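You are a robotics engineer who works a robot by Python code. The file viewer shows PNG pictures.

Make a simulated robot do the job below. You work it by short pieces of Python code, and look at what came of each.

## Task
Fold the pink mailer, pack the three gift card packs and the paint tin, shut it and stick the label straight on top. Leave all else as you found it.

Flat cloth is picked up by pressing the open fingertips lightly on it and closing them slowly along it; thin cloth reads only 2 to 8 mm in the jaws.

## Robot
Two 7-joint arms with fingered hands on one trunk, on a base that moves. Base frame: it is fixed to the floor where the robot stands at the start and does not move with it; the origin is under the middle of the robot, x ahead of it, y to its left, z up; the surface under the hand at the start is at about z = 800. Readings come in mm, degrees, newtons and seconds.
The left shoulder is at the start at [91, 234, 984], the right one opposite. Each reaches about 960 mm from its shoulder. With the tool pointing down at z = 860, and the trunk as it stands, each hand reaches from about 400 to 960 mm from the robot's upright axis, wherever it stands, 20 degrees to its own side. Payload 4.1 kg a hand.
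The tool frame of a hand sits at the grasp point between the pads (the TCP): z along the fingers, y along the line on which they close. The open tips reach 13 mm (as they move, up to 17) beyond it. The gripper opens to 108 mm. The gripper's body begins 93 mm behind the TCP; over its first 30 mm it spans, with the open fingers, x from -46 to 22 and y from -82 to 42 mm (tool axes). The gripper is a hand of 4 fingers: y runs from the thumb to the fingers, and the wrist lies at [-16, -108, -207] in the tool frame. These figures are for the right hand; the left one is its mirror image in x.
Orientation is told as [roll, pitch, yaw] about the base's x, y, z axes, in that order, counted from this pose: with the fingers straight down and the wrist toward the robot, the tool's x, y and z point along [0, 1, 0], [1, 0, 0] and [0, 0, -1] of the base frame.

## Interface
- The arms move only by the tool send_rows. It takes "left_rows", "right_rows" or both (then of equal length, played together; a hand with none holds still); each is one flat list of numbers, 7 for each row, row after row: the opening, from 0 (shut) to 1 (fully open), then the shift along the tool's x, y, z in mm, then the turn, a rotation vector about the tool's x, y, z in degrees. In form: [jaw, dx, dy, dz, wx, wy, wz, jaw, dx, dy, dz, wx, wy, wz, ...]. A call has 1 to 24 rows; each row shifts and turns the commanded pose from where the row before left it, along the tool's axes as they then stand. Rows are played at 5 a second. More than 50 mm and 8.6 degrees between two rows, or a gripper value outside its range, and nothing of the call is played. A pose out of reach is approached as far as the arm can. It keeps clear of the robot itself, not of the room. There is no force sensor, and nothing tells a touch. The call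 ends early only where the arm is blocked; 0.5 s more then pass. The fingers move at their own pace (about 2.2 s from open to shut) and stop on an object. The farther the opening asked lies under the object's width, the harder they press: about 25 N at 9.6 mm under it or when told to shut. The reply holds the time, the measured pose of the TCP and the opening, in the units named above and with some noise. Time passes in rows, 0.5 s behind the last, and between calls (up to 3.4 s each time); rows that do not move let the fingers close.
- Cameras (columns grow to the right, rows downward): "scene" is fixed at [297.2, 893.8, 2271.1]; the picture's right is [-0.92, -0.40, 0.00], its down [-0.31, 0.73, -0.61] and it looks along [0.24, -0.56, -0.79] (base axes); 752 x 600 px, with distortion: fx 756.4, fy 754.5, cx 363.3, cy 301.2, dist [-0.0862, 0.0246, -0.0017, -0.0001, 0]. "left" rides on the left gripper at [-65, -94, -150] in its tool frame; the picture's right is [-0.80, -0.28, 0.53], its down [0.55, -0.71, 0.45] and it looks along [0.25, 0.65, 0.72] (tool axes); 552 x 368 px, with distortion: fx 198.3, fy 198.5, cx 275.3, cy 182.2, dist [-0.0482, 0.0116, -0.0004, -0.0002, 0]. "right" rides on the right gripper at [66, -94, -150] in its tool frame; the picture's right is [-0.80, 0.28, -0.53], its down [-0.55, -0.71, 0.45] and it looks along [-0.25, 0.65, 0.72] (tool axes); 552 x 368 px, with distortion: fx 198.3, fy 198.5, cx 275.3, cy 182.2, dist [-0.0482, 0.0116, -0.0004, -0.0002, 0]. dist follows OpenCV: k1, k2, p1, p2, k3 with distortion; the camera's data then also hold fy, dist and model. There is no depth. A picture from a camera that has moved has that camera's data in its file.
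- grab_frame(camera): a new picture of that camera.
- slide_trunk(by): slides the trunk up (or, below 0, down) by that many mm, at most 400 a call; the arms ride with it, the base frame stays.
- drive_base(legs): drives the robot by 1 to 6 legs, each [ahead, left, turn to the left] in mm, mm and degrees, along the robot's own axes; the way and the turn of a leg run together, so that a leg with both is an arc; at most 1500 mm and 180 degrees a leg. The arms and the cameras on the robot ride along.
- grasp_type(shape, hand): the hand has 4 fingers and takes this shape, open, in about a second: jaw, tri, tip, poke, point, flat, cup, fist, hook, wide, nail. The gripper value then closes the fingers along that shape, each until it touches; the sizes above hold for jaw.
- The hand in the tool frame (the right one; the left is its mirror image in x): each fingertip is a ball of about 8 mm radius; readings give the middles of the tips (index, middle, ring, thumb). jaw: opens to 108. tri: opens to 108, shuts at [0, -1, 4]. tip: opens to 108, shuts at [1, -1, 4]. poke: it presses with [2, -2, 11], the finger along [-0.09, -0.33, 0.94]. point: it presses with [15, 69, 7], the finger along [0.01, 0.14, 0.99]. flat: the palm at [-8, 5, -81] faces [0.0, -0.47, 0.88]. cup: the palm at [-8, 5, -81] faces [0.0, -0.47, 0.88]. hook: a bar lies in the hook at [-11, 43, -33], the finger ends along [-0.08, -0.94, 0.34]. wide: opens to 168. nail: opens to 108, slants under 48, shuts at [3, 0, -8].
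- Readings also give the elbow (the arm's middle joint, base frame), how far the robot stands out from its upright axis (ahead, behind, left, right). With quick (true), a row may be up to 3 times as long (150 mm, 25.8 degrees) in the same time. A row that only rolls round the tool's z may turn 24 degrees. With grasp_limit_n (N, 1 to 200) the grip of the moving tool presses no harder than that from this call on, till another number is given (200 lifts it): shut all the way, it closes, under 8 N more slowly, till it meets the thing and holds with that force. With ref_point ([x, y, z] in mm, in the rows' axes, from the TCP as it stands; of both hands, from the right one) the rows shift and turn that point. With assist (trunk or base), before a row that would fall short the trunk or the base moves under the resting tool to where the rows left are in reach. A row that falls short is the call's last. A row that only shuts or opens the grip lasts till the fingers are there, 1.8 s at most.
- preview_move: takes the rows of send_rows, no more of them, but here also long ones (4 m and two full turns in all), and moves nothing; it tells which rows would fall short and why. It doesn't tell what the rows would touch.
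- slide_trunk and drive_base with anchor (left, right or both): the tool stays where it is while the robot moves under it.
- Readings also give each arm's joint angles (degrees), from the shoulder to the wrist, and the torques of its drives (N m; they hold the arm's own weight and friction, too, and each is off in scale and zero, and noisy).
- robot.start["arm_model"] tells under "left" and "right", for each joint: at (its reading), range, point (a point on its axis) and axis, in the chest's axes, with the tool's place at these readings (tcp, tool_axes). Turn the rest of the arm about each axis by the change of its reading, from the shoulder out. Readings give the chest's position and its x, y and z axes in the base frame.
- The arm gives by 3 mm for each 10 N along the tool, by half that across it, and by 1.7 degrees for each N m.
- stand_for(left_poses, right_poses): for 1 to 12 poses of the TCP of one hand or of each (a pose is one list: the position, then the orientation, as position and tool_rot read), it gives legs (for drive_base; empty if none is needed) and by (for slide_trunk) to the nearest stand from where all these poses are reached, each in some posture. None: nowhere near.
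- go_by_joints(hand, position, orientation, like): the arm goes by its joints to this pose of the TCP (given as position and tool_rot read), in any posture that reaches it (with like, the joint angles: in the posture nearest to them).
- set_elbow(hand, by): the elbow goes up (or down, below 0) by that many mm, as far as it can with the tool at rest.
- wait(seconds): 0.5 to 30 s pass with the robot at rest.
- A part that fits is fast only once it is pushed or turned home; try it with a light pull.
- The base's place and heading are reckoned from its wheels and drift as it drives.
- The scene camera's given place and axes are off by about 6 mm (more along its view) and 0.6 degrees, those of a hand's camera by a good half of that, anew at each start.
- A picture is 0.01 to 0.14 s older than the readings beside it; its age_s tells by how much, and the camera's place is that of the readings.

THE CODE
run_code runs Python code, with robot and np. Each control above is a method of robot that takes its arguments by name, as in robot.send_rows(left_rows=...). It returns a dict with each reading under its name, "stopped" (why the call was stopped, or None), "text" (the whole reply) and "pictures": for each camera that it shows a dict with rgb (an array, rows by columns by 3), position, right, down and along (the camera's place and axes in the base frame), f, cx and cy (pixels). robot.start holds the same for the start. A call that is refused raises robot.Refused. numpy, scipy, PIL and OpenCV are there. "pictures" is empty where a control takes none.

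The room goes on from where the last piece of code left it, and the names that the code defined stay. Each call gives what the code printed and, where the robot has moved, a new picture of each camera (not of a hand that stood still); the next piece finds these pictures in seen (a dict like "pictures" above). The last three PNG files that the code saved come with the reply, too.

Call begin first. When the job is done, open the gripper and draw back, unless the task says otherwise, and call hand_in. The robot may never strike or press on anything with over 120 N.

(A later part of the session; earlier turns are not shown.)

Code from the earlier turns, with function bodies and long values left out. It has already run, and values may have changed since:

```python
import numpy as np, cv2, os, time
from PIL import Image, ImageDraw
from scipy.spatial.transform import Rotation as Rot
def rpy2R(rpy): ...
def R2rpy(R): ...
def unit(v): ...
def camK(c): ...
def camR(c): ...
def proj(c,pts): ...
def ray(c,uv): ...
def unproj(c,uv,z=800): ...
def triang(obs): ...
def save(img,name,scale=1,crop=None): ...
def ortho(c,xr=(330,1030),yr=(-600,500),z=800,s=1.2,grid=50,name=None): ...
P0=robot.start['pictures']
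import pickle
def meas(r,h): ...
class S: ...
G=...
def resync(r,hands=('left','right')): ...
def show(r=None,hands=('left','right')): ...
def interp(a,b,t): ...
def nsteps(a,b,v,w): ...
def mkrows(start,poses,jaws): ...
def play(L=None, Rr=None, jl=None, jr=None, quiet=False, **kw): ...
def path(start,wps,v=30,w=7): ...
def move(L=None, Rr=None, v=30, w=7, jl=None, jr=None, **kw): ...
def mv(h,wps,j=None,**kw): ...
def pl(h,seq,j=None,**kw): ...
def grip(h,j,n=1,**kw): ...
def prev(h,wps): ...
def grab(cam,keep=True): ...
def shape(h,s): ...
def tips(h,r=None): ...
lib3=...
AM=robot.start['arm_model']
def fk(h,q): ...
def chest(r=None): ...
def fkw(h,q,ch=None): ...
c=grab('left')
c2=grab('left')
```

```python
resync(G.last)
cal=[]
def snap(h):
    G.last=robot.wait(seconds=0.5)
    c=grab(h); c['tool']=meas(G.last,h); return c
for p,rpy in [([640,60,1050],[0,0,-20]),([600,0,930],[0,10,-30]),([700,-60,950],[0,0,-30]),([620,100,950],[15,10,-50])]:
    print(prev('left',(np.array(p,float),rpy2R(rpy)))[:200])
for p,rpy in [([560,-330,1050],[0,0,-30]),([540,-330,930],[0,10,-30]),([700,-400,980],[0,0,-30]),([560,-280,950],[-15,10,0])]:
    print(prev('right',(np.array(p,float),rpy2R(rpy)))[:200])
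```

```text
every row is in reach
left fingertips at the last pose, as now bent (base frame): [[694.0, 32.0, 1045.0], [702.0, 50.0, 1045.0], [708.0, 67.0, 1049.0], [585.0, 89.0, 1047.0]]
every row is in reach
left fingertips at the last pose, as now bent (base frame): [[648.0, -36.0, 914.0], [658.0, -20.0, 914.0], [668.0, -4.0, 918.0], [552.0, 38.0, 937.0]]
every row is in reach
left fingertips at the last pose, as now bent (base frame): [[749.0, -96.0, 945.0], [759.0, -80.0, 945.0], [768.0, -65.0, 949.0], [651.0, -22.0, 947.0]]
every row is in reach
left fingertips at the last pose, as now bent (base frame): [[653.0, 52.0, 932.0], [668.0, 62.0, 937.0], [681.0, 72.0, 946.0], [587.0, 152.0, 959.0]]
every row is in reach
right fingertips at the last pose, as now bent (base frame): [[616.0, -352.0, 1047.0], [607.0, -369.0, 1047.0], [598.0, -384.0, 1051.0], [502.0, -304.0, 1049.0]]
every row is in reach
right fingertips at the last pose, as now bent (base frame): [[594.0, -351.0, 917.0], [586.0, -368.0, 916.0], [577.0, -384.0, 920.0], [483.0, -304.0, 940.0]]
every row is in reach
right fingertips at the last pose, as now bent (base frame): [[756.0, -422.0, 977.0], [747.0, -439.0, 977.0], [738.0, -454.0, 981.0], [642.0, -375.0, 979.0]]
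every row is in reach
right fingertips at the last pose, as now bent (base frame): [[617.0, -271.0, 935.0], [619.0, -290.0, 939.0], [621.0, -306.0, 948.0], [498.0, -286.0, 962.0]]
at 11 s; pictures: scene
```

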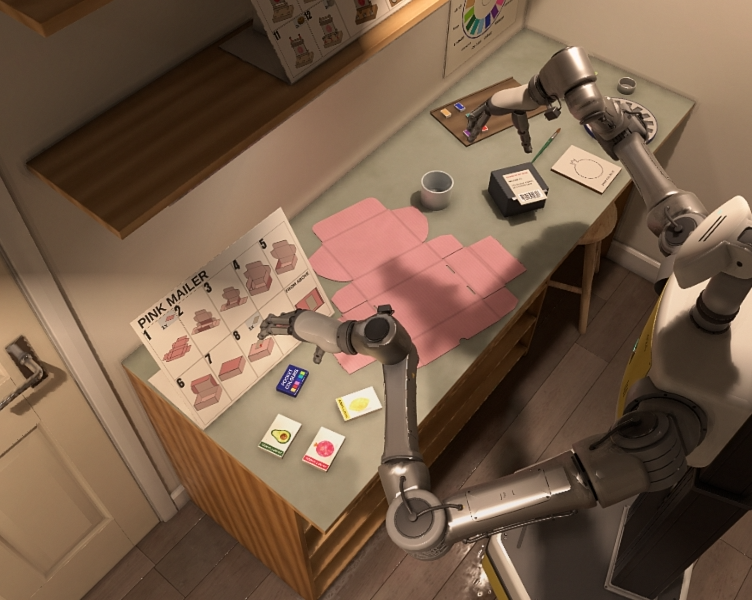

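```python
def P(p,rpy): return (np.array(p,float),rpy2R(rpy))
for p,rpy in [([640,60,1050],[0,0,-20]),([600,0,930],[0,10,-30]),([690,-60,950],[0,0,-30]),([620,100,950],[15,10,-50]),([560,60,900],[0,-10,0])]:
    mv('left',P(p,rpy)); cal.append(snap('left'))
mv('left',P([560,330,1050],[0,-15,0]))
for p,rpy in [([560,-330,1050],[0,0,-30]),([540,-330,930],[0,10,-30]),([700,-400,980],[0,0,-30]),([560,-280,950],[-15,10,0]),([500,-300,900],[0,-10,-50])]:
    mv('right',P(p,rpy)); cal.append(snap('right'))
mv('right',P([450,-480,1080],[0,-15,-20]))
cs=grab('scene')
def mosaic(cs_,n=3):
    ims=[c['rgb'] for c in cs_]
    while len(ims)%n: ims.append(ims[0]*0)
    return np.vstack([np.hstack(ims[i:i+n]) for i in range(0,len(ims),n)])
save(mosaic(cal[:5]),'a.png'); save(mosaic(cal[5:]),'b.png')
```

```text
NOTE ["left joints allow a turn about the tool's z of: [210.0, -150.0]"]
L p [ 641.6   62.2 1048. ] rpy [  0.3  -0.1 -20. ] w 107.8 jaw err [ 1.6  2.2 -2. ] [ 0.2 -0.2  0. ] q [ 71  45 -52 119  56 -88  61]
NOTE ["left joints allow a turn about the tool's z of: [200.0, -160.0]"]
L p [600.6   0.3 925.7] rpy [  0.2  10.  -29.7] w 107.8 jaw err [ 0.6  0.3 -4.3] [ 0.2 -0.1  0.3] q [ 66  36 -62 115  54 -84  57]
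NOTE ["left joints allow a turn about the tool's z of: [100.0, -130.0]"]
L p [692.4 -57.8 948.1] rpy [  0.4   0.1 -30. ] w 107.8 jaw err [ 2.4  2.2 -1.9] [ 0.4 -0.1 -0. ] q [ 70  28 -62  98  47 -75  51]
NOTE ["left joints allow a turn about the tool's z of: [200.0, -130.0]"]
L p [618.9 101.6 950.8] rpy [ 15.3   9.6 -49.9] w 107.8 jaw err [-1.1  1.6  0.8] [-0.1 -0.5  0. ] q [ 67  50 -64 121  56 -77  28]
NOTE ["left joints allow a turn about the tool's z of: [280.0, -20.0]"]
L p [561.1  59.8 897.9] rpy [  0.  -10.1   0.2] w 107.8 jaw err [ 1.1 -0.2 -2.1] [ 0.  -0.1  0.2] q [  51   37  -68  131   14 -102   87]
NOTE ["left joints allow a turn about the tool's z of: [240.0, -90.0]"]
L p [ 558.8  328.9 1049.2] rpy [  0.2 -14.9   0.2] w 107.8 jaw err [-1.2 -1.1 -0.8] [0.2 0.1 0.3] q [ 25  65 -12 143  41 -89  57]
NOTE ["right joints allow a turn about the tool's z of: [70.0, -260.0]"]
R p [ 556.1 -329.4 1051.6] rpy [  0.1   0.1 -30. ] w 107.6 jaw err [-3.9  0.6  1.6] [ 0.1  0.  -0. ] q [  55   76  -41  138   59 -104   96]
NOTE ["right joints allow a turn about the tool's z of: [80.0, -260.0]"]
R p [ 536.4 -327.7  932.5] rpy [  0.1  10.1 -29.9] w 107.6 jaw err [-3.6  2.3  2.5] [0.1 0.  0.1] q [ 42  74 -46 136  53 -95  96]
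NOTE ["right joints allow a turn about the tool's z of: [140.0, -150.0]"]
R p [ 700.  -398.1  980. ] rpy [ -0.1   0.  -29.9] w 107.6 jaw err [0.  1.9 0. ] [-0.1  0.   0.1] q [ 54  68 -49 107  47 -86  78]
NOTE ["right joints allow a turn about the tool's z of: [100.0, -240.0]"]
R p [ 558.1 -278.2  951.3] rpy [-15.2   9.8  -0.3] w 107.6 jaw err [-1.9  1.8  1.3] [-0.2 -0.2 -0.3] q [ 55  66 -56 134  52 -98  68]
NOTE ['right hand out of reach, approached as far as the arm can: row 8 (row 8: joint 4, 6 at its end (1 is at the shoulder); short by 8.0 mm and 5.0 degrees)', "right joints allow a turn about the tool's z of: [30.0, -310.0]"]
R p [ 505.9 -298.   905.6] rpy [ -2.   -8.6 -45.4] w 107.6 jaw err [5.9 2.  5.6] [-0.3  2.4  4.3] q [  55   66  -78  144   32 -115  130]
NOTE ['right hand out of reach, approached as far as the arm can: row 1 (row 1: joint 4, 6 at its end (1 is at the shoulder); short by 27.0 mm and 3.0 degrees)', "right joints allow a turn about the tool's z of: [30.0, -310.0]"]
R p [ 508.  -298.9  906.4] rpy [ -2.1  -8.5 -45.2] w 107.6 jaw err [  58.   181.1 -173.6] [  1.8   6.6 -25.6] q [  56   66  -77  144   34 -116  130]
at 36 s; pictures: scene, right, left, a.png, b.png
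```

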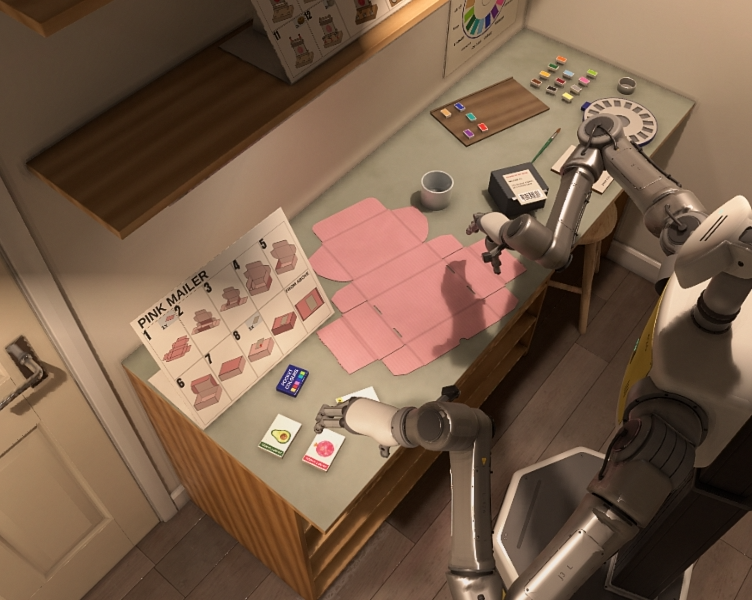

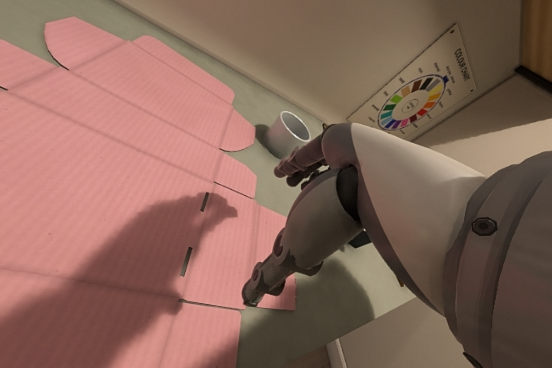

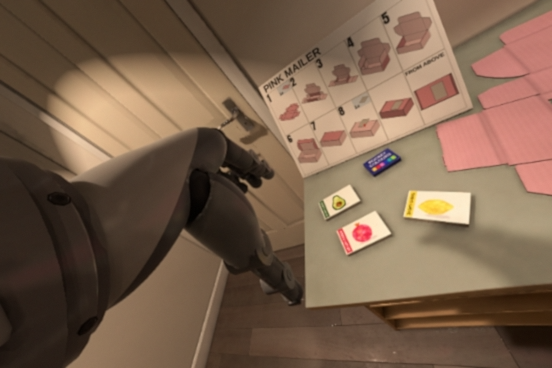

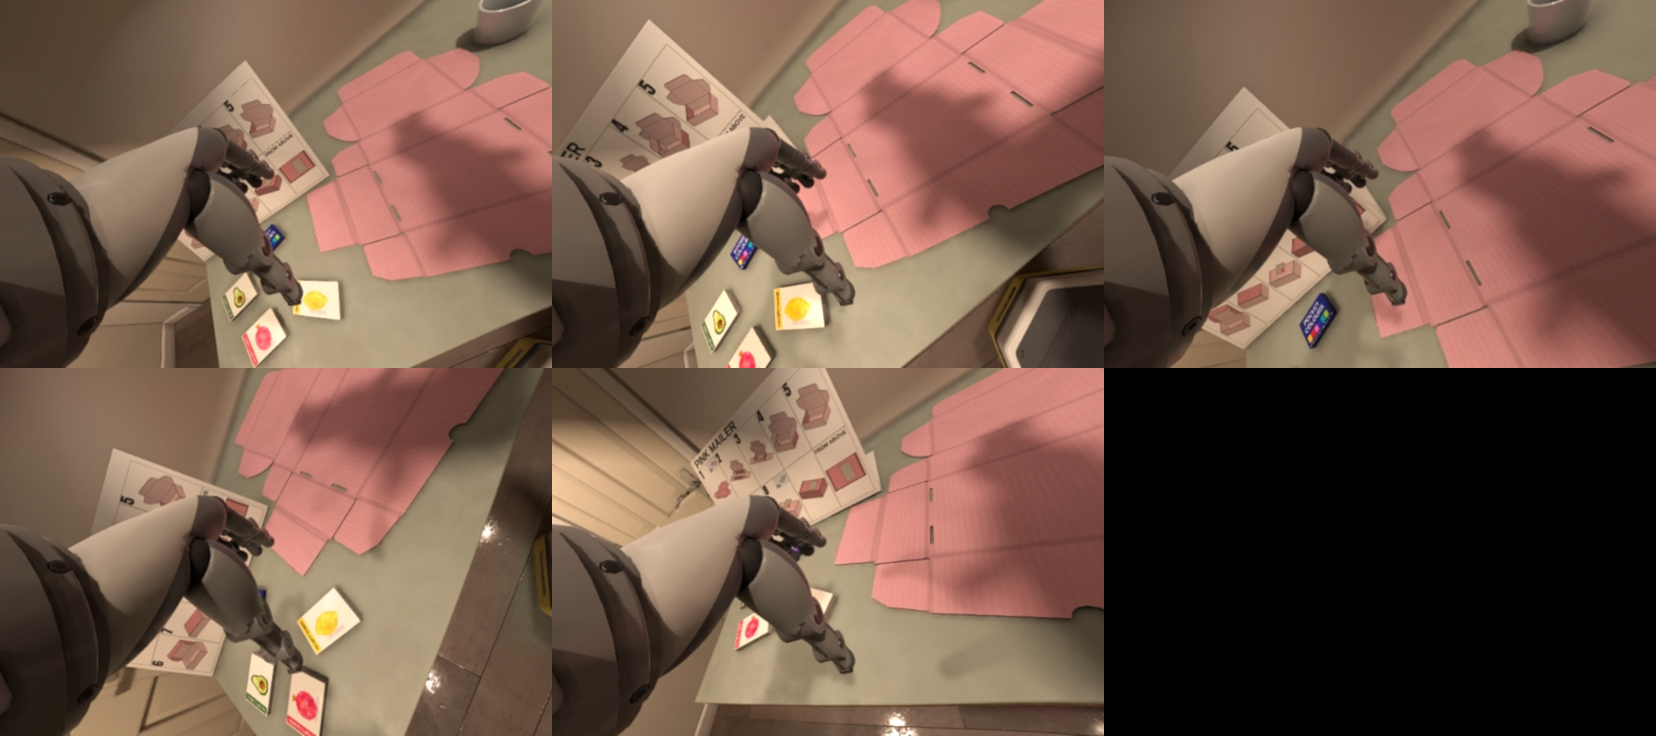

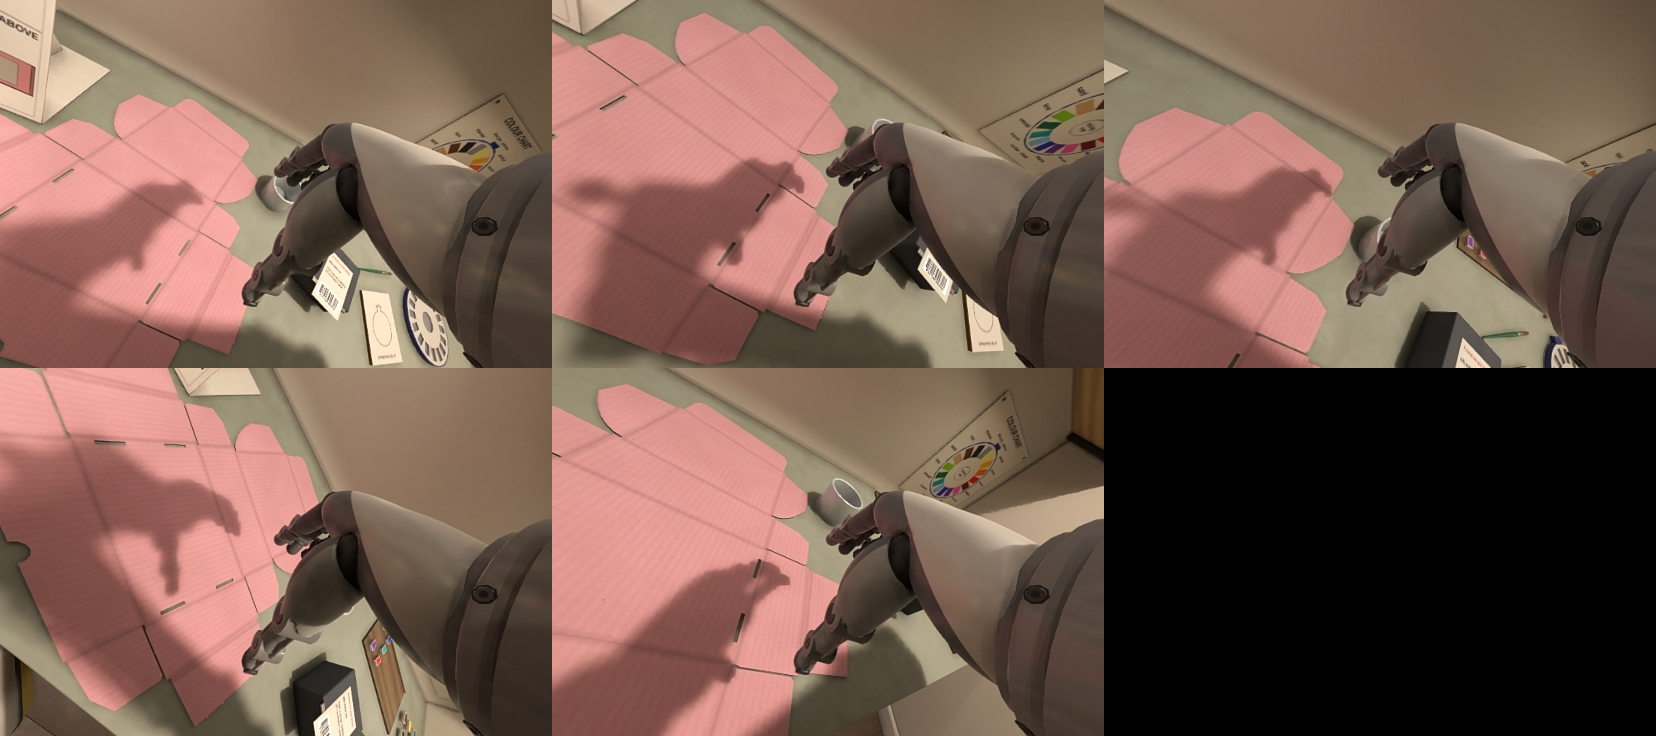

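```python
src=open('lib2.py').read()
src=src.replace("""        if extra: print('NOTE',extra)
        if r['stopped']:""","""        extra=[l for l in extra if 'joints allow a turn' not in l]
        if extra: print('NOTE',extra)
        if any('out of reach' in l or 'short by' in l for l in extra) and not r['stopped']:
            show(r,hs); resync(r,hs); raise RuntimeError('fell short')
        if r['stopped']:""")
open('lib2.py','w').write(src); exec(src)
resync(robot.wait(seconds=0.5))
mv('right',P([560,-380,1060],[0,-10,-20]))
def orthoF(c,o,ang,ur,vr,z=800,s=2,grid=20,name=None,lab=2):
    # frame: u to the right, v ahead ; ang = heading of v in base (deg)
    a=np.radians(ang); ev=np.array([np.cos(a),np.sin(a)]); eu=np.array([np.sin(a),-np.cos(a)])
    H=int((vr[1]-vr[0])*s);W=int((ur[1]-ur[0])*s)
    V=vr[1]-(np.arange(H)+.5)/s; U=ur[0]+(np.arange(W)+.5)/s
    VV,UU=np.meshgrid(V,U,indexing='ij')
    xy=np.array(o)[:2]+UU.ravel()[:,None]*eu+VV.ravel()[:,None]*ev
    uv=proj(c,np.c_[xy,np.full(H*W,z)]).astype(np.float32)
    im=cv2.remap(c['rgb'],uv[:,0].reshape(H,W),uv[:,1].reshape(H,W),cv2.INTER_CUBIC)
    if grid:
        ov=im.copy()
        for v in range(int(np.ceil(vr[0]/grid))*grid,int(vr[1])+1,grid):
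            r=int((vr[1]-v)*s); cv2.line(ov,(0,r),(W,r),(0,255,255),1)
        for u in range(int(np.ceil(ur[0]/grid))*grid,int(ur[1])+1,grid):
            cc=int((u-ur[0])*s); cv2.line(ov,(cc,0),(cc,H),(0,255,255),1)
        im=cv2.addWeighted(im,.82,ov,.18,0)
        for v in range(int(np.ceil(vr[0]/grid/lab))*grid*lab,int(vr[1])+1,grid*lab): cv2.putText(im,str(v),(2,int((vr[1]-v)*s)-2),0,.4,(255,255,0),1)
        for u in range(int(np.ceil(ur[0]/grid/lab))*grid*lab,int(ur[1])+1,grid*lab): cv2.putText(im,str(u),(int((u-ur[0])*s)+2,10),0,.4,(255,255,0),1)
    if name: Image.fromarray(im).save(name)
    return im
import inspect
orthoF(cal[8],(611,-175),-32,(-300,300),(-180,400),name='a.png')
orthoF(cal[1],(611,-175),-32,(-300,300),(-180,400),name='b.png');
```

```text
R p [ 558.  -379.1 1060.7] rpy [ -0.1 -10.  -19.6] w 107.6 jaw err [-2.   0.9  0.7] [-0.1  0.   0.4] q [ 36  83 -27 140  47 -90  81]
at 39 s; pictures: scene, right, a.png, b.png
```

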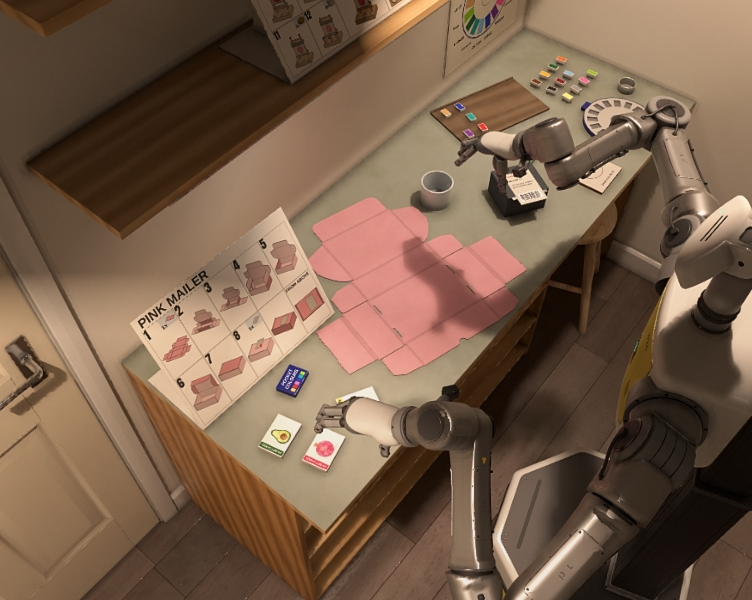

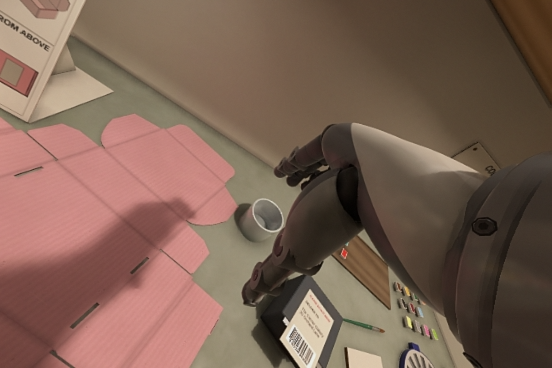

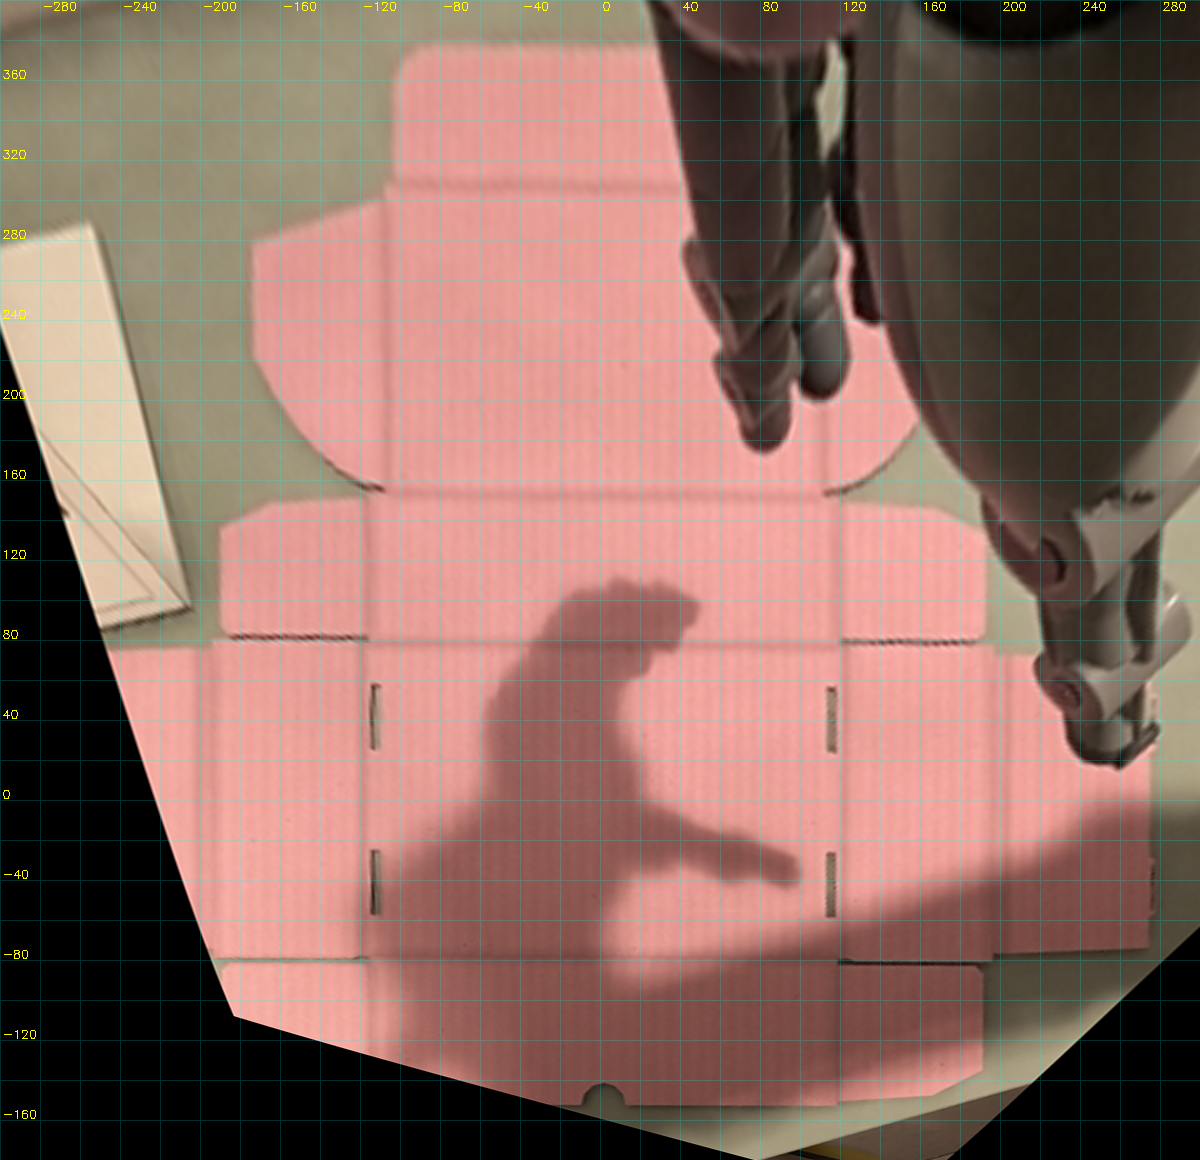

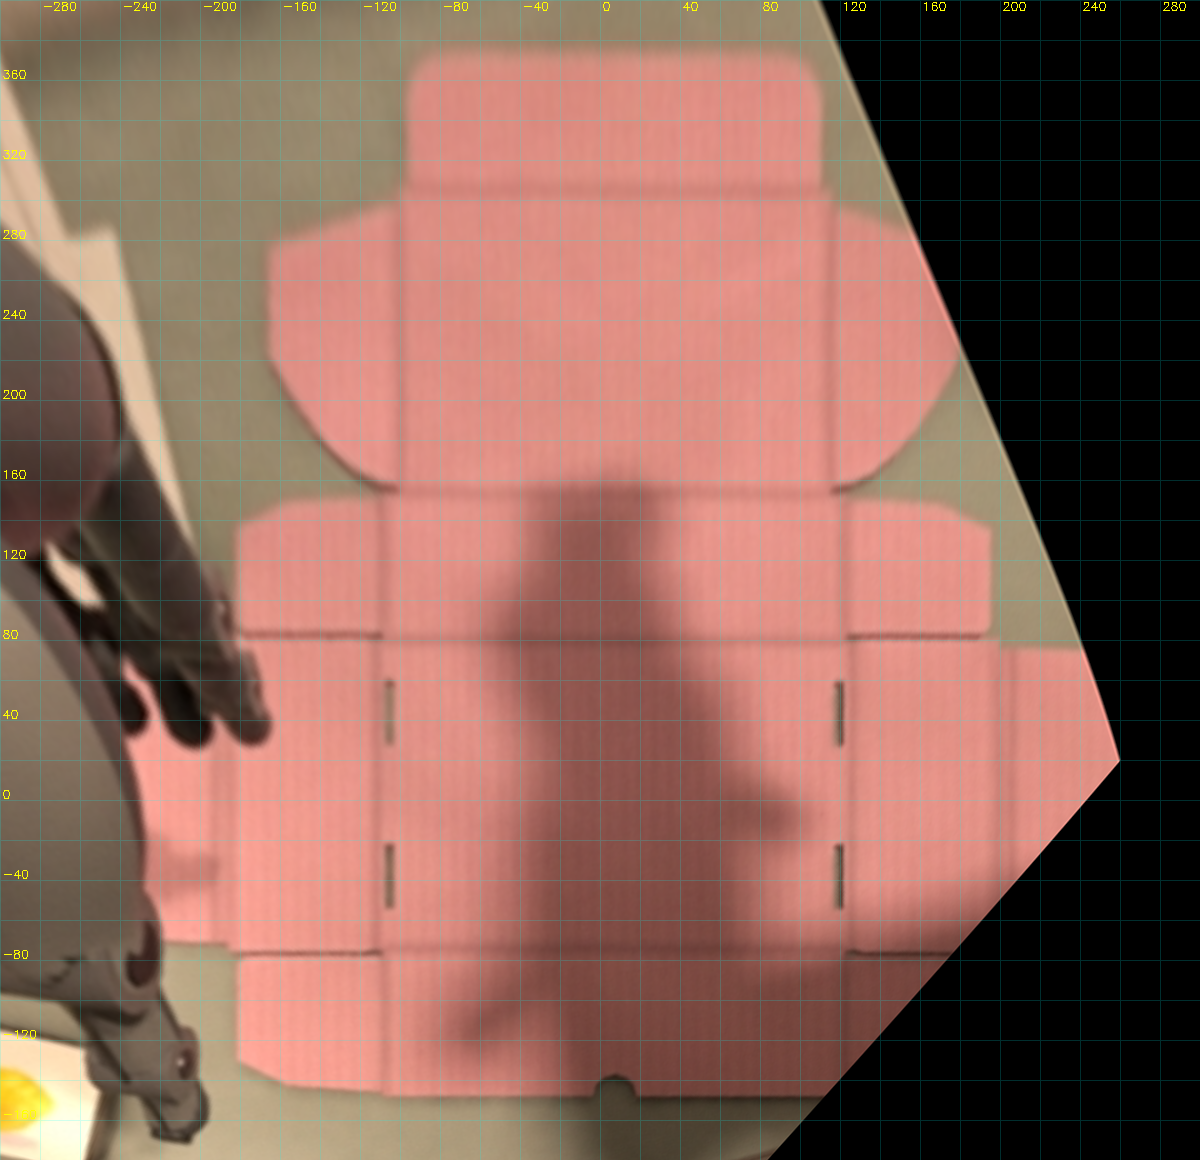

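```python
from scipy.optimize import least_squares
from scipy.ndimage import map_coordinates, gaussian_filter
# straight outline segments (right half), each has 2 free normal offsets
SEG=np.array([[14,-151,115,-151],[121,-149.5,162,-147.5],[167,-146,189,-134],[191,-130,191,-88],[206,-76,270,-73],[274,-70,274,-60],[274,-22,274,22],[274,60,274,70],[270,73,206,76],[191,88,191,130],[189,134,167,146],[162,147.5,135,149],[175,226,175,274],[171,280,113,298],[104,310,104,355],[85,375,-85,375]],float)
def corr(c,x):
    # x: 3 shift + 3 rot (deg) in camera axes
    d=dict(c); M=camR(c)
    U,_,Vt=np.linalg.svd(M); M=U@Vt
    d['position']=c['position']+x[:3]@M
    M2=Rot.from_rotvec(np.radians(x[3:6])).as_matrix().T@M
    d['right'],d['down'],d['along']=M2
    return d
def pinkness(img):
    f=gaussian_filter(img.astype(float),(0.5,0.5,0))
    return (f[...,0]-f[...,1])/(f[...,0]+f[...,1]+10)
frames=[dict(c) for c in cal]+[dict(P0['left'],cam='left'),dict(P0['right'],cam='right'),dict(seen['right'],cam='right'),dict(seen['scene'],cam='scene'),cs]
for c in frames: c['pk']=pinkness(c['rgb']); c['g']=c['rgb'].astype(float).mean(2)
names=['left','right','scene']
def unpack(x):
    cc={n:x[6*i:6*i+6] for i,n in enumerate(names)}
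    return cc,x[18:22],x[22:22+2*len(SEG)].reshape(-1,2),x[22+2*len(SEG):].reshape(-1,3)
def segpts(off,k,t,sgn):
    a=SEG[k,:2];b=SEG[k,2:]; d=(b-a)/np.linalg.norm(b-a,axis=-1,keepdims=True); n=np.stack([d[...,1],-d[...,0]],-1)
    p=a+(b-a)*t[:,None]+n*(off[k,0]*(1-t)+off[k,1]*t)[:,None]
    m=np.stack([sgn,np.ones_like(sgn)],-1)
    return p*m,n*m
def uv2w(uv,pose):
    a=np.radians(pose[2]); ev=np.array([np.cos(a),np.sin(a)]); eu=np.array([np.sin(a),-np.cos(a)])
    return np.c_[pose[:2]+uv[:,:1]*eu+uv[:,1:2]*ev,np.full(len(uv),pose[3])]
def w2uv(p,pose):
    a=np.radians(pose[2]); ev=np.array([np.cos(a),np.sin(a)]); eu=np.array([np.sin(a),-np.cos(a)])
    d=p[:,:2]-pose[:2]; return np.c_[d@eu,d@ev]
x=np.zeros(22+2*len(SEG)+3*len(frames)); x[18:22]=[611,-175,-32,801.5]
x[12:18]=[0,0,0,0,0,0]
K=[];T=[];SG=[]
for k,s in enumerate(SEG):
    n=max(2,int(np.hypot(s[2]-s[0],s[3]-s[1])/6))
    for sg in (1,-1):
        K+=[k]*n;T+=list(np.linspace(.05,.95,n));SG+=[sg]*n
K=np.array(K);T=np.array(T);SG=np.array(SG,float)
def camof(i,x):
    cc,pose,off,fo=unpack(x); c=corr(frames[i],cc[frames[i]['cam']]); c['position']=c['position']+fo[i]; return c
def detect(x,rng):
    cc,pose,off,fo=unpack(x); obs=[]
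    p,n=segpts(off,K,T,SG)
    for i,f in enumerate(frames):
        c=camof(i,x); r_=rng*(3 if f['cam']=='scene' and rng>8 else 1.5 if f['cam']=='scene' else 1)
        ss=np.linspace(-r_,r_,41)
        q=(p[:,None]+n[:,None]*ss[None,:,None]).reshape(-1,2)
        px=proj(c,uv2w(q,pose)); 
        val=map_coordinates(f['pk'],[px[:,1],px[:,0]],order=1,cval=np.nan).reshape(len(p),-1)
        g=map_coordinates(f['g'],[px[:,1],px[:,0]],order=1,cval=np.nan).reshape(len(p),-1)
        px=px.reshape(len(p),-1,2); o=[]
        for j in range(len(p)):
            v=val[j]
            if np.isnan(v).any(): continue
            hi=v[:4].mean(); lo=v[-4:].mean()
            if hi<0.15 or lo>0.09 or hi-lo<.1 or g[j,-4:].mean()<0.55*g[j,:4].mean(): continue
            th=(hi+lo)/2; s_=np.where((v[:-1]>th)&(v[1:]<=th))[0]
            if len(s_)!=1: continue
            m=s_[0]; fr=(v[m]-th)/(v[m]-v[m+1])
            o.append([j,*(px[j,m]+(px[j,m+1]-px[j,m])*fr)])
        obs.append(np.array(o).reshape(-1,3))
    return obs
def resid(x,obs,parts=False):
    cc,pose,off,fo=unpack(x); p,n=segpts(off,K,T,SG); R_=[]
    for i,o in enumerate(obs):
        if len(o)==0: R_.append(np.zeros(0)); continue
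        c=camof(i,x); j=o[:,0].astype(int)
        w=unproj(c,o[:,1:],pose[3]); dist=np.linalg.norm(w-c['position'],axis=1)
        R_.append(((w2uv(w,pose)-p[j])*n[j]).sum(1)/(dist/c['f']*0.5))
    if parts: return R_
    pri=[cc['left'][:3]/2,cc['left'][3:]/.4,cc['right'][:3]/2,cc['right'][3:]/.4,cc['scene'][:3]/6,cc['scene'][3:]/.6,off.ravel()/5,fo.ravel()/0.5]
    return np.concatenate(R_+pri)
for rng in (10,7,5,4):
    obs=detect(x,rng)
    sol=least_squares(resid,x,args=(obs,),loss='soft_l1',f_scale=1.5,max_nfev=12); x=sol.x
    print(rng,[len(o) for o in obs],np.round([np.median(np.abs(r_)) if len(r_) else 0 for r_ in resid(x,obs,True)],2))
cc,pose,off,fo=unpack(x)
with np.printoptions(precision=2): print(cc,pose); print(fo.T)
for k in range(len(SEG)):
    print(segpts(off,np.array([k,k]),np.array([0,1.]),np.array([1,1.]))[0].ravel())
```

```text
10 [160, 152, 122, 113, 129, 163, 169, 115, 148, 139, 60, 193, 147, 139, 131] [0.5 0.4 0.2 0.6 0.6 0.3 0.5 2.  0.8 0.2 1.7 0.4 0.3 1.5 1.5]
7 [109, 103, 132, 53, 83, 164, 172, 111, 125, 90, 60, 161, 149, 218, 208] [0.1 0.2 0.1 0.2 0.2 0.1 0.1 0.1 0.1 0.1 0.2 0.2 0.1 0.1 0.1]
5 [110, 99, 80, 65, 73, 105, 134, 116, 102, 76, 84, 116, 83, 242, 227] [0.1 0.2 0.2 0.2 0.2 0.1 0.1 0.1 0.1 0.2 0.1 0.2 0.2 0.1 0.1]
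4 [93, 88, 75, 65, 63, 87, 100, 115, 99, 58, 79, 88, 66, 233, 224] [0.1 0.2 0.1 0.2 0.1 0.1 0.1 0.1 0.1 0.2 0.1 0.2 0.1 0.1 0.1]
{'left': array([-0.07,  0.84, -1.53, -0.14,  0.3 , -0.03]), 'right': array([ 3.04,  1.26,  3.14, -0.33, -0.31, -0.57]), 'scene': array([ 5.03,  4.32,  2.92, -0.32, -0.4 , -0.02])} [ 605.11 -180.1   -31.88  801.62]
[[ 0.35  0.12 -0.32 -0.27 -0.04 -0.33 -0.64  1.34  0.17  0.42  0.58 -0.23 -0.56  0.01 -0.04]
 [ 0.    0.13  0.01  0.7  -0.79 -0.34  0.11  0.16  0.44 -0.29  0.31 -0.43 -0.08 -0.05  0.04]
 [-0.45  0.08  0.17  0.07 -0.08 -0.05 -0.2  -0.15 -0.59  0.85  0.34  0.32 -0.14 -0.05  0.02]]
[  14.  -149.2  115.  -149.2]
[ 120.9 -147.   161.8 -144.1]
[ 165.2 -142.8  187.5 -131.2]
[ 188.4 -130.   188.4  -88. ]
[205.9 -73.5 269.9 -71. ]
[270.1 -70.  270.9 -60. ]
[270.6 -22.  270.4  22. ]
[270.9  60.  270.2  70. ]
[270.   73.3 206.   75.9]
[188.6  88.  188.6 130. ]
[188.7 133.4 166.5 145.1]
[162.  146.8 135.  148.8]
[172.1 226.  172.3 274. ]
[169.2 274.3 111.9 294.4]
[103.8 310.  103.  355. ]
[ 85.  369.4 -85.  369.4]
at 39 s; pictures: none, as the robot has not moved
```

```python
CC={k:v.copy() for k,v in cc.items()}
pickle.dump(CC,open('CC.pkl','wb'))
def fix(c,cam=None):
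    cam=cam or c['cam']; d=corr(c,CC[cam]); d['cam']=cam; return d
def grab(cam,keep=False):
    c=dict(robot.grab_frame(camera=cam)['pictures'][cam]); c['cam']=cam
    return fix(c)
def sn(cam): return fix(dict(seen[cam]),cam)
bp=pose.copy(); a=np.radians(bp[2]); bp[:2]+=1.1*np.array([np.cos(a),np.sin(a)]); print(bp)
ims=[orthoF(camof(i,x),bp,bp[2],(-280,280),(-160,380),z=801.6,s=4,grid=0).astype(float) for i in (1,2,5,6,7,8,9)]
import matplotlib; matplotlib.use('Agg'); import matplotlib.pyplot as plt
fig,ax=plt.subplots(3,1,figsize=(16,10))
U=-280+(np.arange(560*4)+.5)/4; V=380-(np.arange(540*4)+.5)/4
for im in ims:
    g=im[...,0]
    pr=g[(V<15)&(V>-15)].mean(0); ax[0].plot(U,pr/gaussian_filter(pr,30).clip(1),lw=.7)
    pr=g[:,(U>-70)&(U<-20)].mean(1); ax[1].plot(V,pr/gaussian_filter(pr,30).clip(1),lw=.7)
    pr=g[(V<270)&(V>230)].mean(0); ax[2].plot(U,pr/gaussian_filter(pr,30).clip(1),lw=.7)
    pr=g[(V<130)&(V>100)].mean(0); ax[2].plot(U,pr/gaussian_filter(pr,30).clip(1)-.1,lw=.7)
for a_ in ax: a_.set_ylim(.78,1.08); a_.grid(); a_.xaxis.set_major_locator(plt.MultipleLocator(20)); a_.xaxis.set_minor_locator(plt.MultipleLocator(5))
plt.tight_layout(); plt.savefig('a.png',dpi=90); plt.close()
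ortho(fix(cs),xr=(200,1200),yr=(-900,500),s=1,name='b.png');
```

```text
[ 606.  -180.7  -31.9  801.6]
Traceback (most recent call last):
  File "code11", line 12, in <module>
    import matplotlib; matplotlib.use('Agg'); import matplotlib.pyplot as plt
    ^^^^^^^^^^^^^^^^^
ModuleNotFoundError: No module named 'matplotlib'
at 39 s; pictures: none, as the robot has not moved
```

```python
from scipy.signal import find_peaks
U=-280+(np.arange(560*4)+.5)/4; V=380-(np.arange(540*4)+.5)/4
def pk(pr,X):
    r_=pr/gaussian_filter(pr,30).clip(1); i,_=find_peaks(-r_,prominence=.025); i=[k for k in i if pr[k]>110 and r_[k]>.8]; return X[i]
for im in ims:
    g=im[...,0]
    print('u@0',pk(g[(V<15)&(V>-15)].mean(0),U),'v',pk(g[:,(U>-70)&(U<-20)].mean(1),V),'u@250',pk(g[(V<270)&(V>230)].mean(0),U),'u@115',pk(g[(V<130)&(V>100)].mean(0),U))
ortho(fix(cs),xr=(200,1200),yr=(-900,500),s=1,name='b.png');
orthoF(camof(8,x),bp,bp[2],(90,290),(-160,90),z=801.6,s=4,grid=10,name='a.png');
```

```text
u@0 [-198.4 -165.4 -117.6  -18.4   19.6   27.9   43.6   51.6   66.6  118.9  172.1  192.4  198.9] v [ 299.4  149.4   77.1  -76.1 -107.9 -151.4] u@250 [-234.6 -174.6 -134.6 -105.9  107.9] u@115 [-191.1 -115.1  -79.9    5.1   58.4  115.1  141.4  190.9]
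u@0 [-191.1 -165.4 -118.1  -94.9   51.4  119.6] v [299.1 148.9  76.9 -76.9 -99.6] u@250 [-196.9 -175.1 -136.1 -106.4   26.4  107.9  139.6] u@115 [-227.4 -191.6 -146.1 -115.1  -95.6  -26.6    3.9   58.6  115.4  141.4  190.9]
u@0 [-118.4  -26.1   -3.4    4.4   12.4   19.9   27.6   50.9  103.9  118.6  141.4  192.1  198.9  214.9  261.9  272.1] v [371.9 300.1 149.6  77.1 -15.6 -76.4] u@250 [-236.4 -174.1 -143.6 -106.4   48.9  107.9  139.4  244.4] u@115 [-256.1 -225.9 -203.4 -190.4 -147.6 -115.6  -57.6  -11.4   19.6   58.1   88.4  115.1  140.9  190.9]
u@0 [-118.4  -95.6  -11.4   -3.4    4.4   12.1   19.6   27.4   34.9   50.1   57.9   73.1   80.9  118.1  164.1  192.1  198.9  221.9] v [372.1 300.4 149.9  77.1 -49.4 -76.4] u@250 [-173.6 -136.4 -106.9   17.4  107.4  123.6] u@115 [-226.6 -203.4 -189.9 -146.9 -115.9   41.9  104.4  114.9  141.1  164.1  190.1]
u@0 [] v [370.6 299.9 172.4 149.6] u@250 [-173.6 -143.6 -106.6  -81.6    2.1   64.4   94.9  108.1  139.6] u@115 [-50.1 -11.1  28.4  89.1 115.4 141.6 190.6]
u@0 [-198.6 -191.4 -166.4 -118.6  -95.4  -49.9  -11.6   12.1   34.9   65.4  118.4  164.1  192.4  198.9  215.1  245.6  273.4] v [ 372.6  299.9  149.4   77.1  -14.1  -76.4 -120.9] u@250 [-235.6 -174.4 -136.1 -106.6  -51.1] u@115 [-226.1 -203.4 -190.4 -147.1 -115.6  -57.6  -11.6    4.6   26.6   72.9  114.6  140.9  198.6]
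u@0 [  3.9  11.9  19.6  57.4  97.1 118.6 171.6 192.4 198.9 221.6] v [371.4 299.4 149.9  77.4] u@250 [-173.4 -135.6 -106.9   10.4  107.4  139.4] u@115 [-116.1  -27.6   41.9  114.6  163.9  190.4]
at 39 s; pictures: b.png, a.png
```

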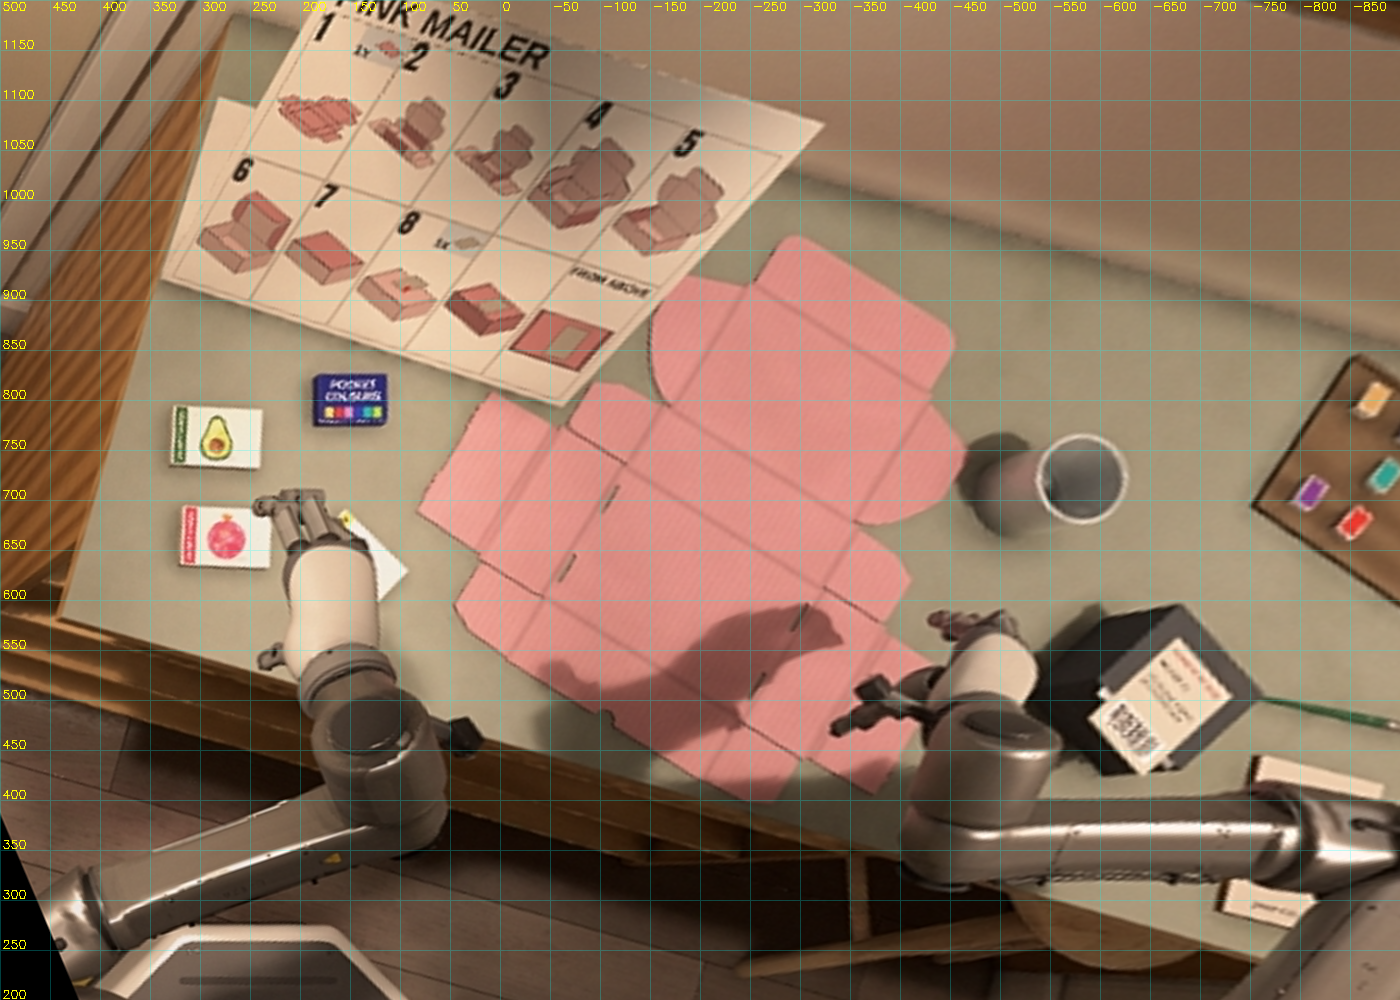

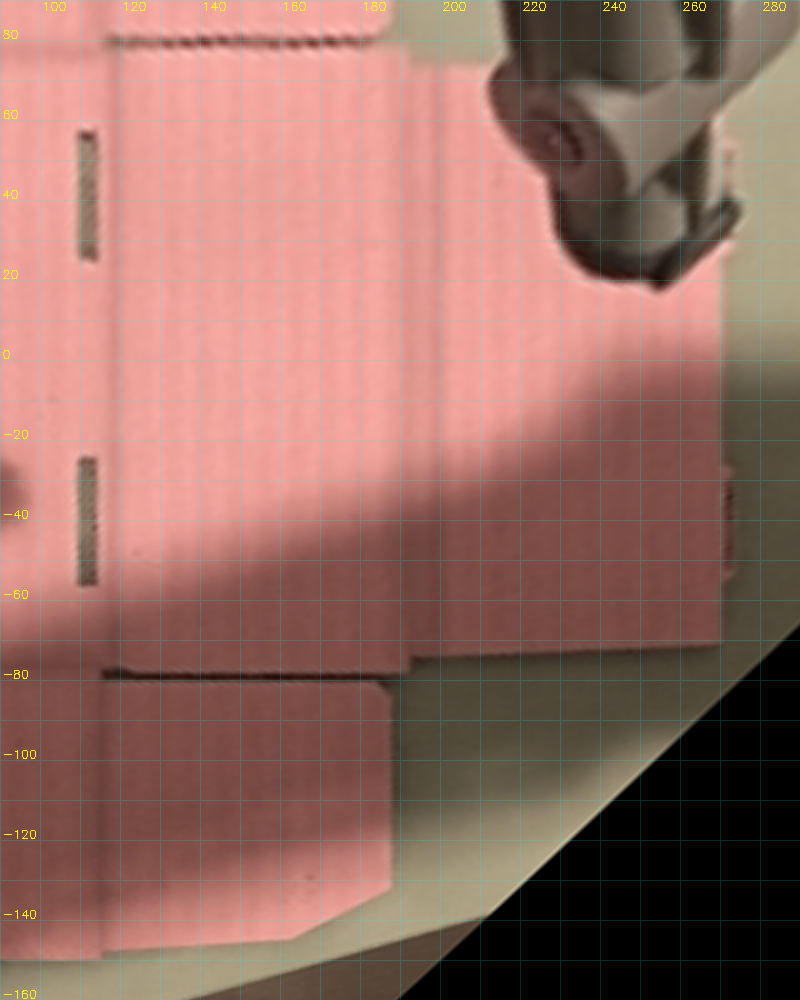

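```python
# table edge from the scene and hand pictures
c=fix(cs)
e=unproj(c,[[327,531],[548,276]],800); print(e, np.degrees(np.arctan2(*(e[1]-e[0])[[0,1]]*[1,-1])))
cl=fix(cal[4]); e=unproj(cl,[[150,335],[540,338]],800); print(e, np.degrees(np.arctan2(*(e[1]-e[0])[[0,1]]*[1,-1])))
print(unproj(c,[[123,361],[527,28],[696,102]],800))
move(L=P([600,250,1060],[0,-15,0]),Rr=P([600,-300,1060],[0,-15,0]))
r=robot.drive_base(legs=[[-75,-25,-16.2]]); print(r['text']); resync(r)
```

```text
[[ 578.4  436.3  800. ]
 [ 348.9 -374.6  800. ]] -15.80047323799917
[[573.4 410.7 800. ]
 [439.2 -57.  800. ]] -16.015923753542346
[[ 1183.4   260.9   800. ]
 [  696.2 -1409.4   800. ]
 [  103.  -1239.    800. ]]
L p [ 597.1  253.3 1060. ] rpy [  0.1 -15.3  -0.1] w 107.8 jaw err [-2.9  3.3  0. ] [ 0.1 -0.3 -0.1] q [ 41  56 -26 138  35 -97  61]
R p [ 598.  -301.6 1060.9] rpy [  0.  -15.1   0. ] w 107.6 jaw err [-2.  -1.6  0.9] [-0.  -0.1  0. ] q [ 41  74 -32 138  41 -80  68]
time: 42.4
left_position: [565.9, 64.1, 1060.7]
left_tool_rot: [0.0, -15.4, -16.1]
left_gripper_width: 107.8
left_shape: jaw
left_fingertips: [[-9.0, 61.1, 3.3], [9.7, 61.5, 4.6], [27.1, 61.4, -0.2], [7.0, -60.4, 2.3]]
left_joint angles: [40.9, 56.1, -26.0, 138.5, 35.3, -97.3, 61.3]
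left_joint torques: [16.59, 11.83, 7.06, 1.8, -1.39, 0.79, -0.12]
left_elbow: [361.2, 400.6, 1037.0]
right_position: [412.8, -467.6, 1061.3]
right_tool_rot: [0.0, -15.0, -15.6]
right_gripper_width: 107.6
right_shape: jaw
right_fingertips: [[9.6, 61.1, 4.7], [-10.5, 62.7, 4.2], [-27.9, 61.6, -0.4], [-7.1, -62.1, 1.7]]
right_joint angles: [40.6, 74.5, -31.7, 137.8, 41.7, -79.8, 67.4]
right_joint torques: [13.5, 10.3, 8.84, -0.56, -1.75, 0.88, 0.03]
right_elbow: [1.0, -641.1, 1122.5]
trunk travel left (down, up): [-676.0, 264.0]
robot x, y, heading: [-76.4, -14.3, -16.1]
stands out: [672.0, 289.0, 600.0, 655.0]
chest position: [-75.8, -17.0, 1169.1]
chest axes: [[0.9615, -0.2749, -0.0027], [0.2749, 0.9615, 0.0007], [0.0024, -0.0014, 1.0]]
at 42 s; pictures: scene, right, left
```

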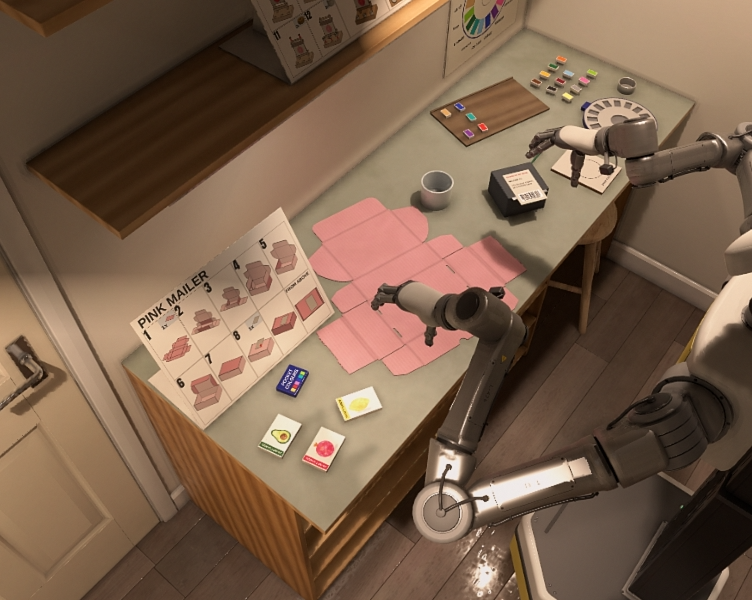

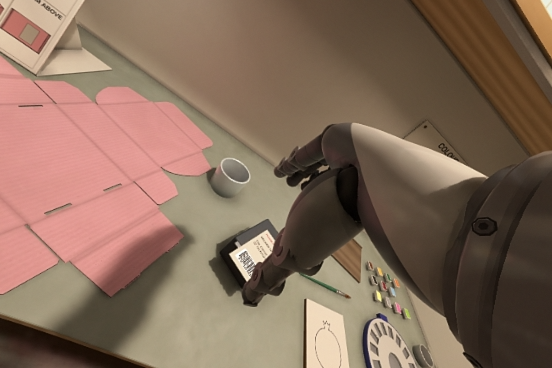

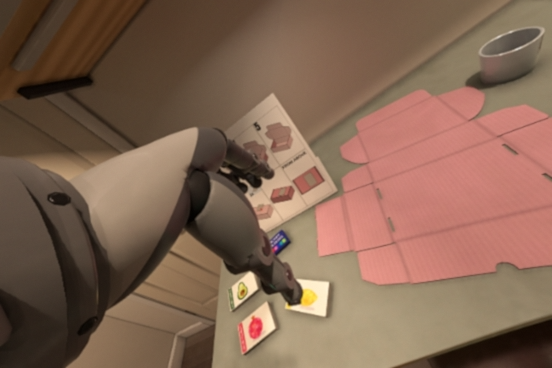

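```python
def fitblank(cams,pose0,rngs=(10,6,4),z=None,segs=None):
    po=np.array(pose0,float)
    p,n=segpts(off,K,T,SG); p=p-[0,1.1]
    if segs is not None:
        m=np.isin(K,segs); p=p[m]; n=n[m]
    for rng in rngs:
        Wp=[];J=[];Wt=[]
        for c in cams:
            pkk=pinkness(c['rgb']); gg=c['rgb'].astype(float).mean(2)
            r_=rng*(1.5 if c['cam']=='scene' else 1); ss=np.linspace(-r_,r_,41)
            q=(p[:,None]+n[:,None]*ss[None,:,None]).reshape(-1,2)
            px=proj(c,uv2w(q,po))
            val=map_coordinates(pkk,[px[:,1],px[:,0]],order=1,cval=np.nan).reshape(len(p),-1)
            g=map_coordinates(gg,[px[:,1],px[:,0]],order=1,cval=np.nan).reshape(len(p),-1); px=px.reshape(len(p),-1,2)
            for j in range(len(p)):
                v=val[j]
                if np.isnan(v).any(): continue
                hi=v[:4].mean(); lo=v[-4:].mean()
                if hi<0.15 or lo>0.09 or hi-lo<.1 or g[j,-4:].mean()<0.55*g[j,:4].mean(): continue
                th=(hi+lo)/2; s_=np.where((v[:-1]>th)&(v[1:]<=th))[0]
                if len(s_)!=1: continue
                m=s_[0]; fr=(v[m]-th)/(v[m]-v[m+1])
                w=unproj(c,px[j,m]+(px[j,m+1]-px[j,m])*fr,po[3])[0]; Wp.append(w);J.append(j);Wt.append(np.linalg.norm(w-c['position'])/c['f']*.5)
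        Wp=np.array(Wp);J=np.array(J);Wt=np.array(Wt)
        f=lambda y:((w2uv(Wp,np.r_[y,po[3]])-p[J])*n[J]).sum(1)/Wt
        s=least_squares(f,po[:3],loss='soft_l1'); po[:3]=s.x
    return po,len(J),round(float(np.median(np.abs(s.fun))),2)
for cam in ('left','right','scene'):
    with np.printoptions(precision=2): print(cam,fitblank([sn(cam)],bp))
```

```text
left (array([ 606.88, -181.82,  -32.01,  801.62]), 59, 0.1)
right (array([ 607.48, -181.97,  -32.06,  801.62]), 60, 0.09)
scene (array([ 606.11, -180.83,  -31.86,  801.62]), 216, 0.13)
at 42 s; pictures: none, as the robot has not moved
```

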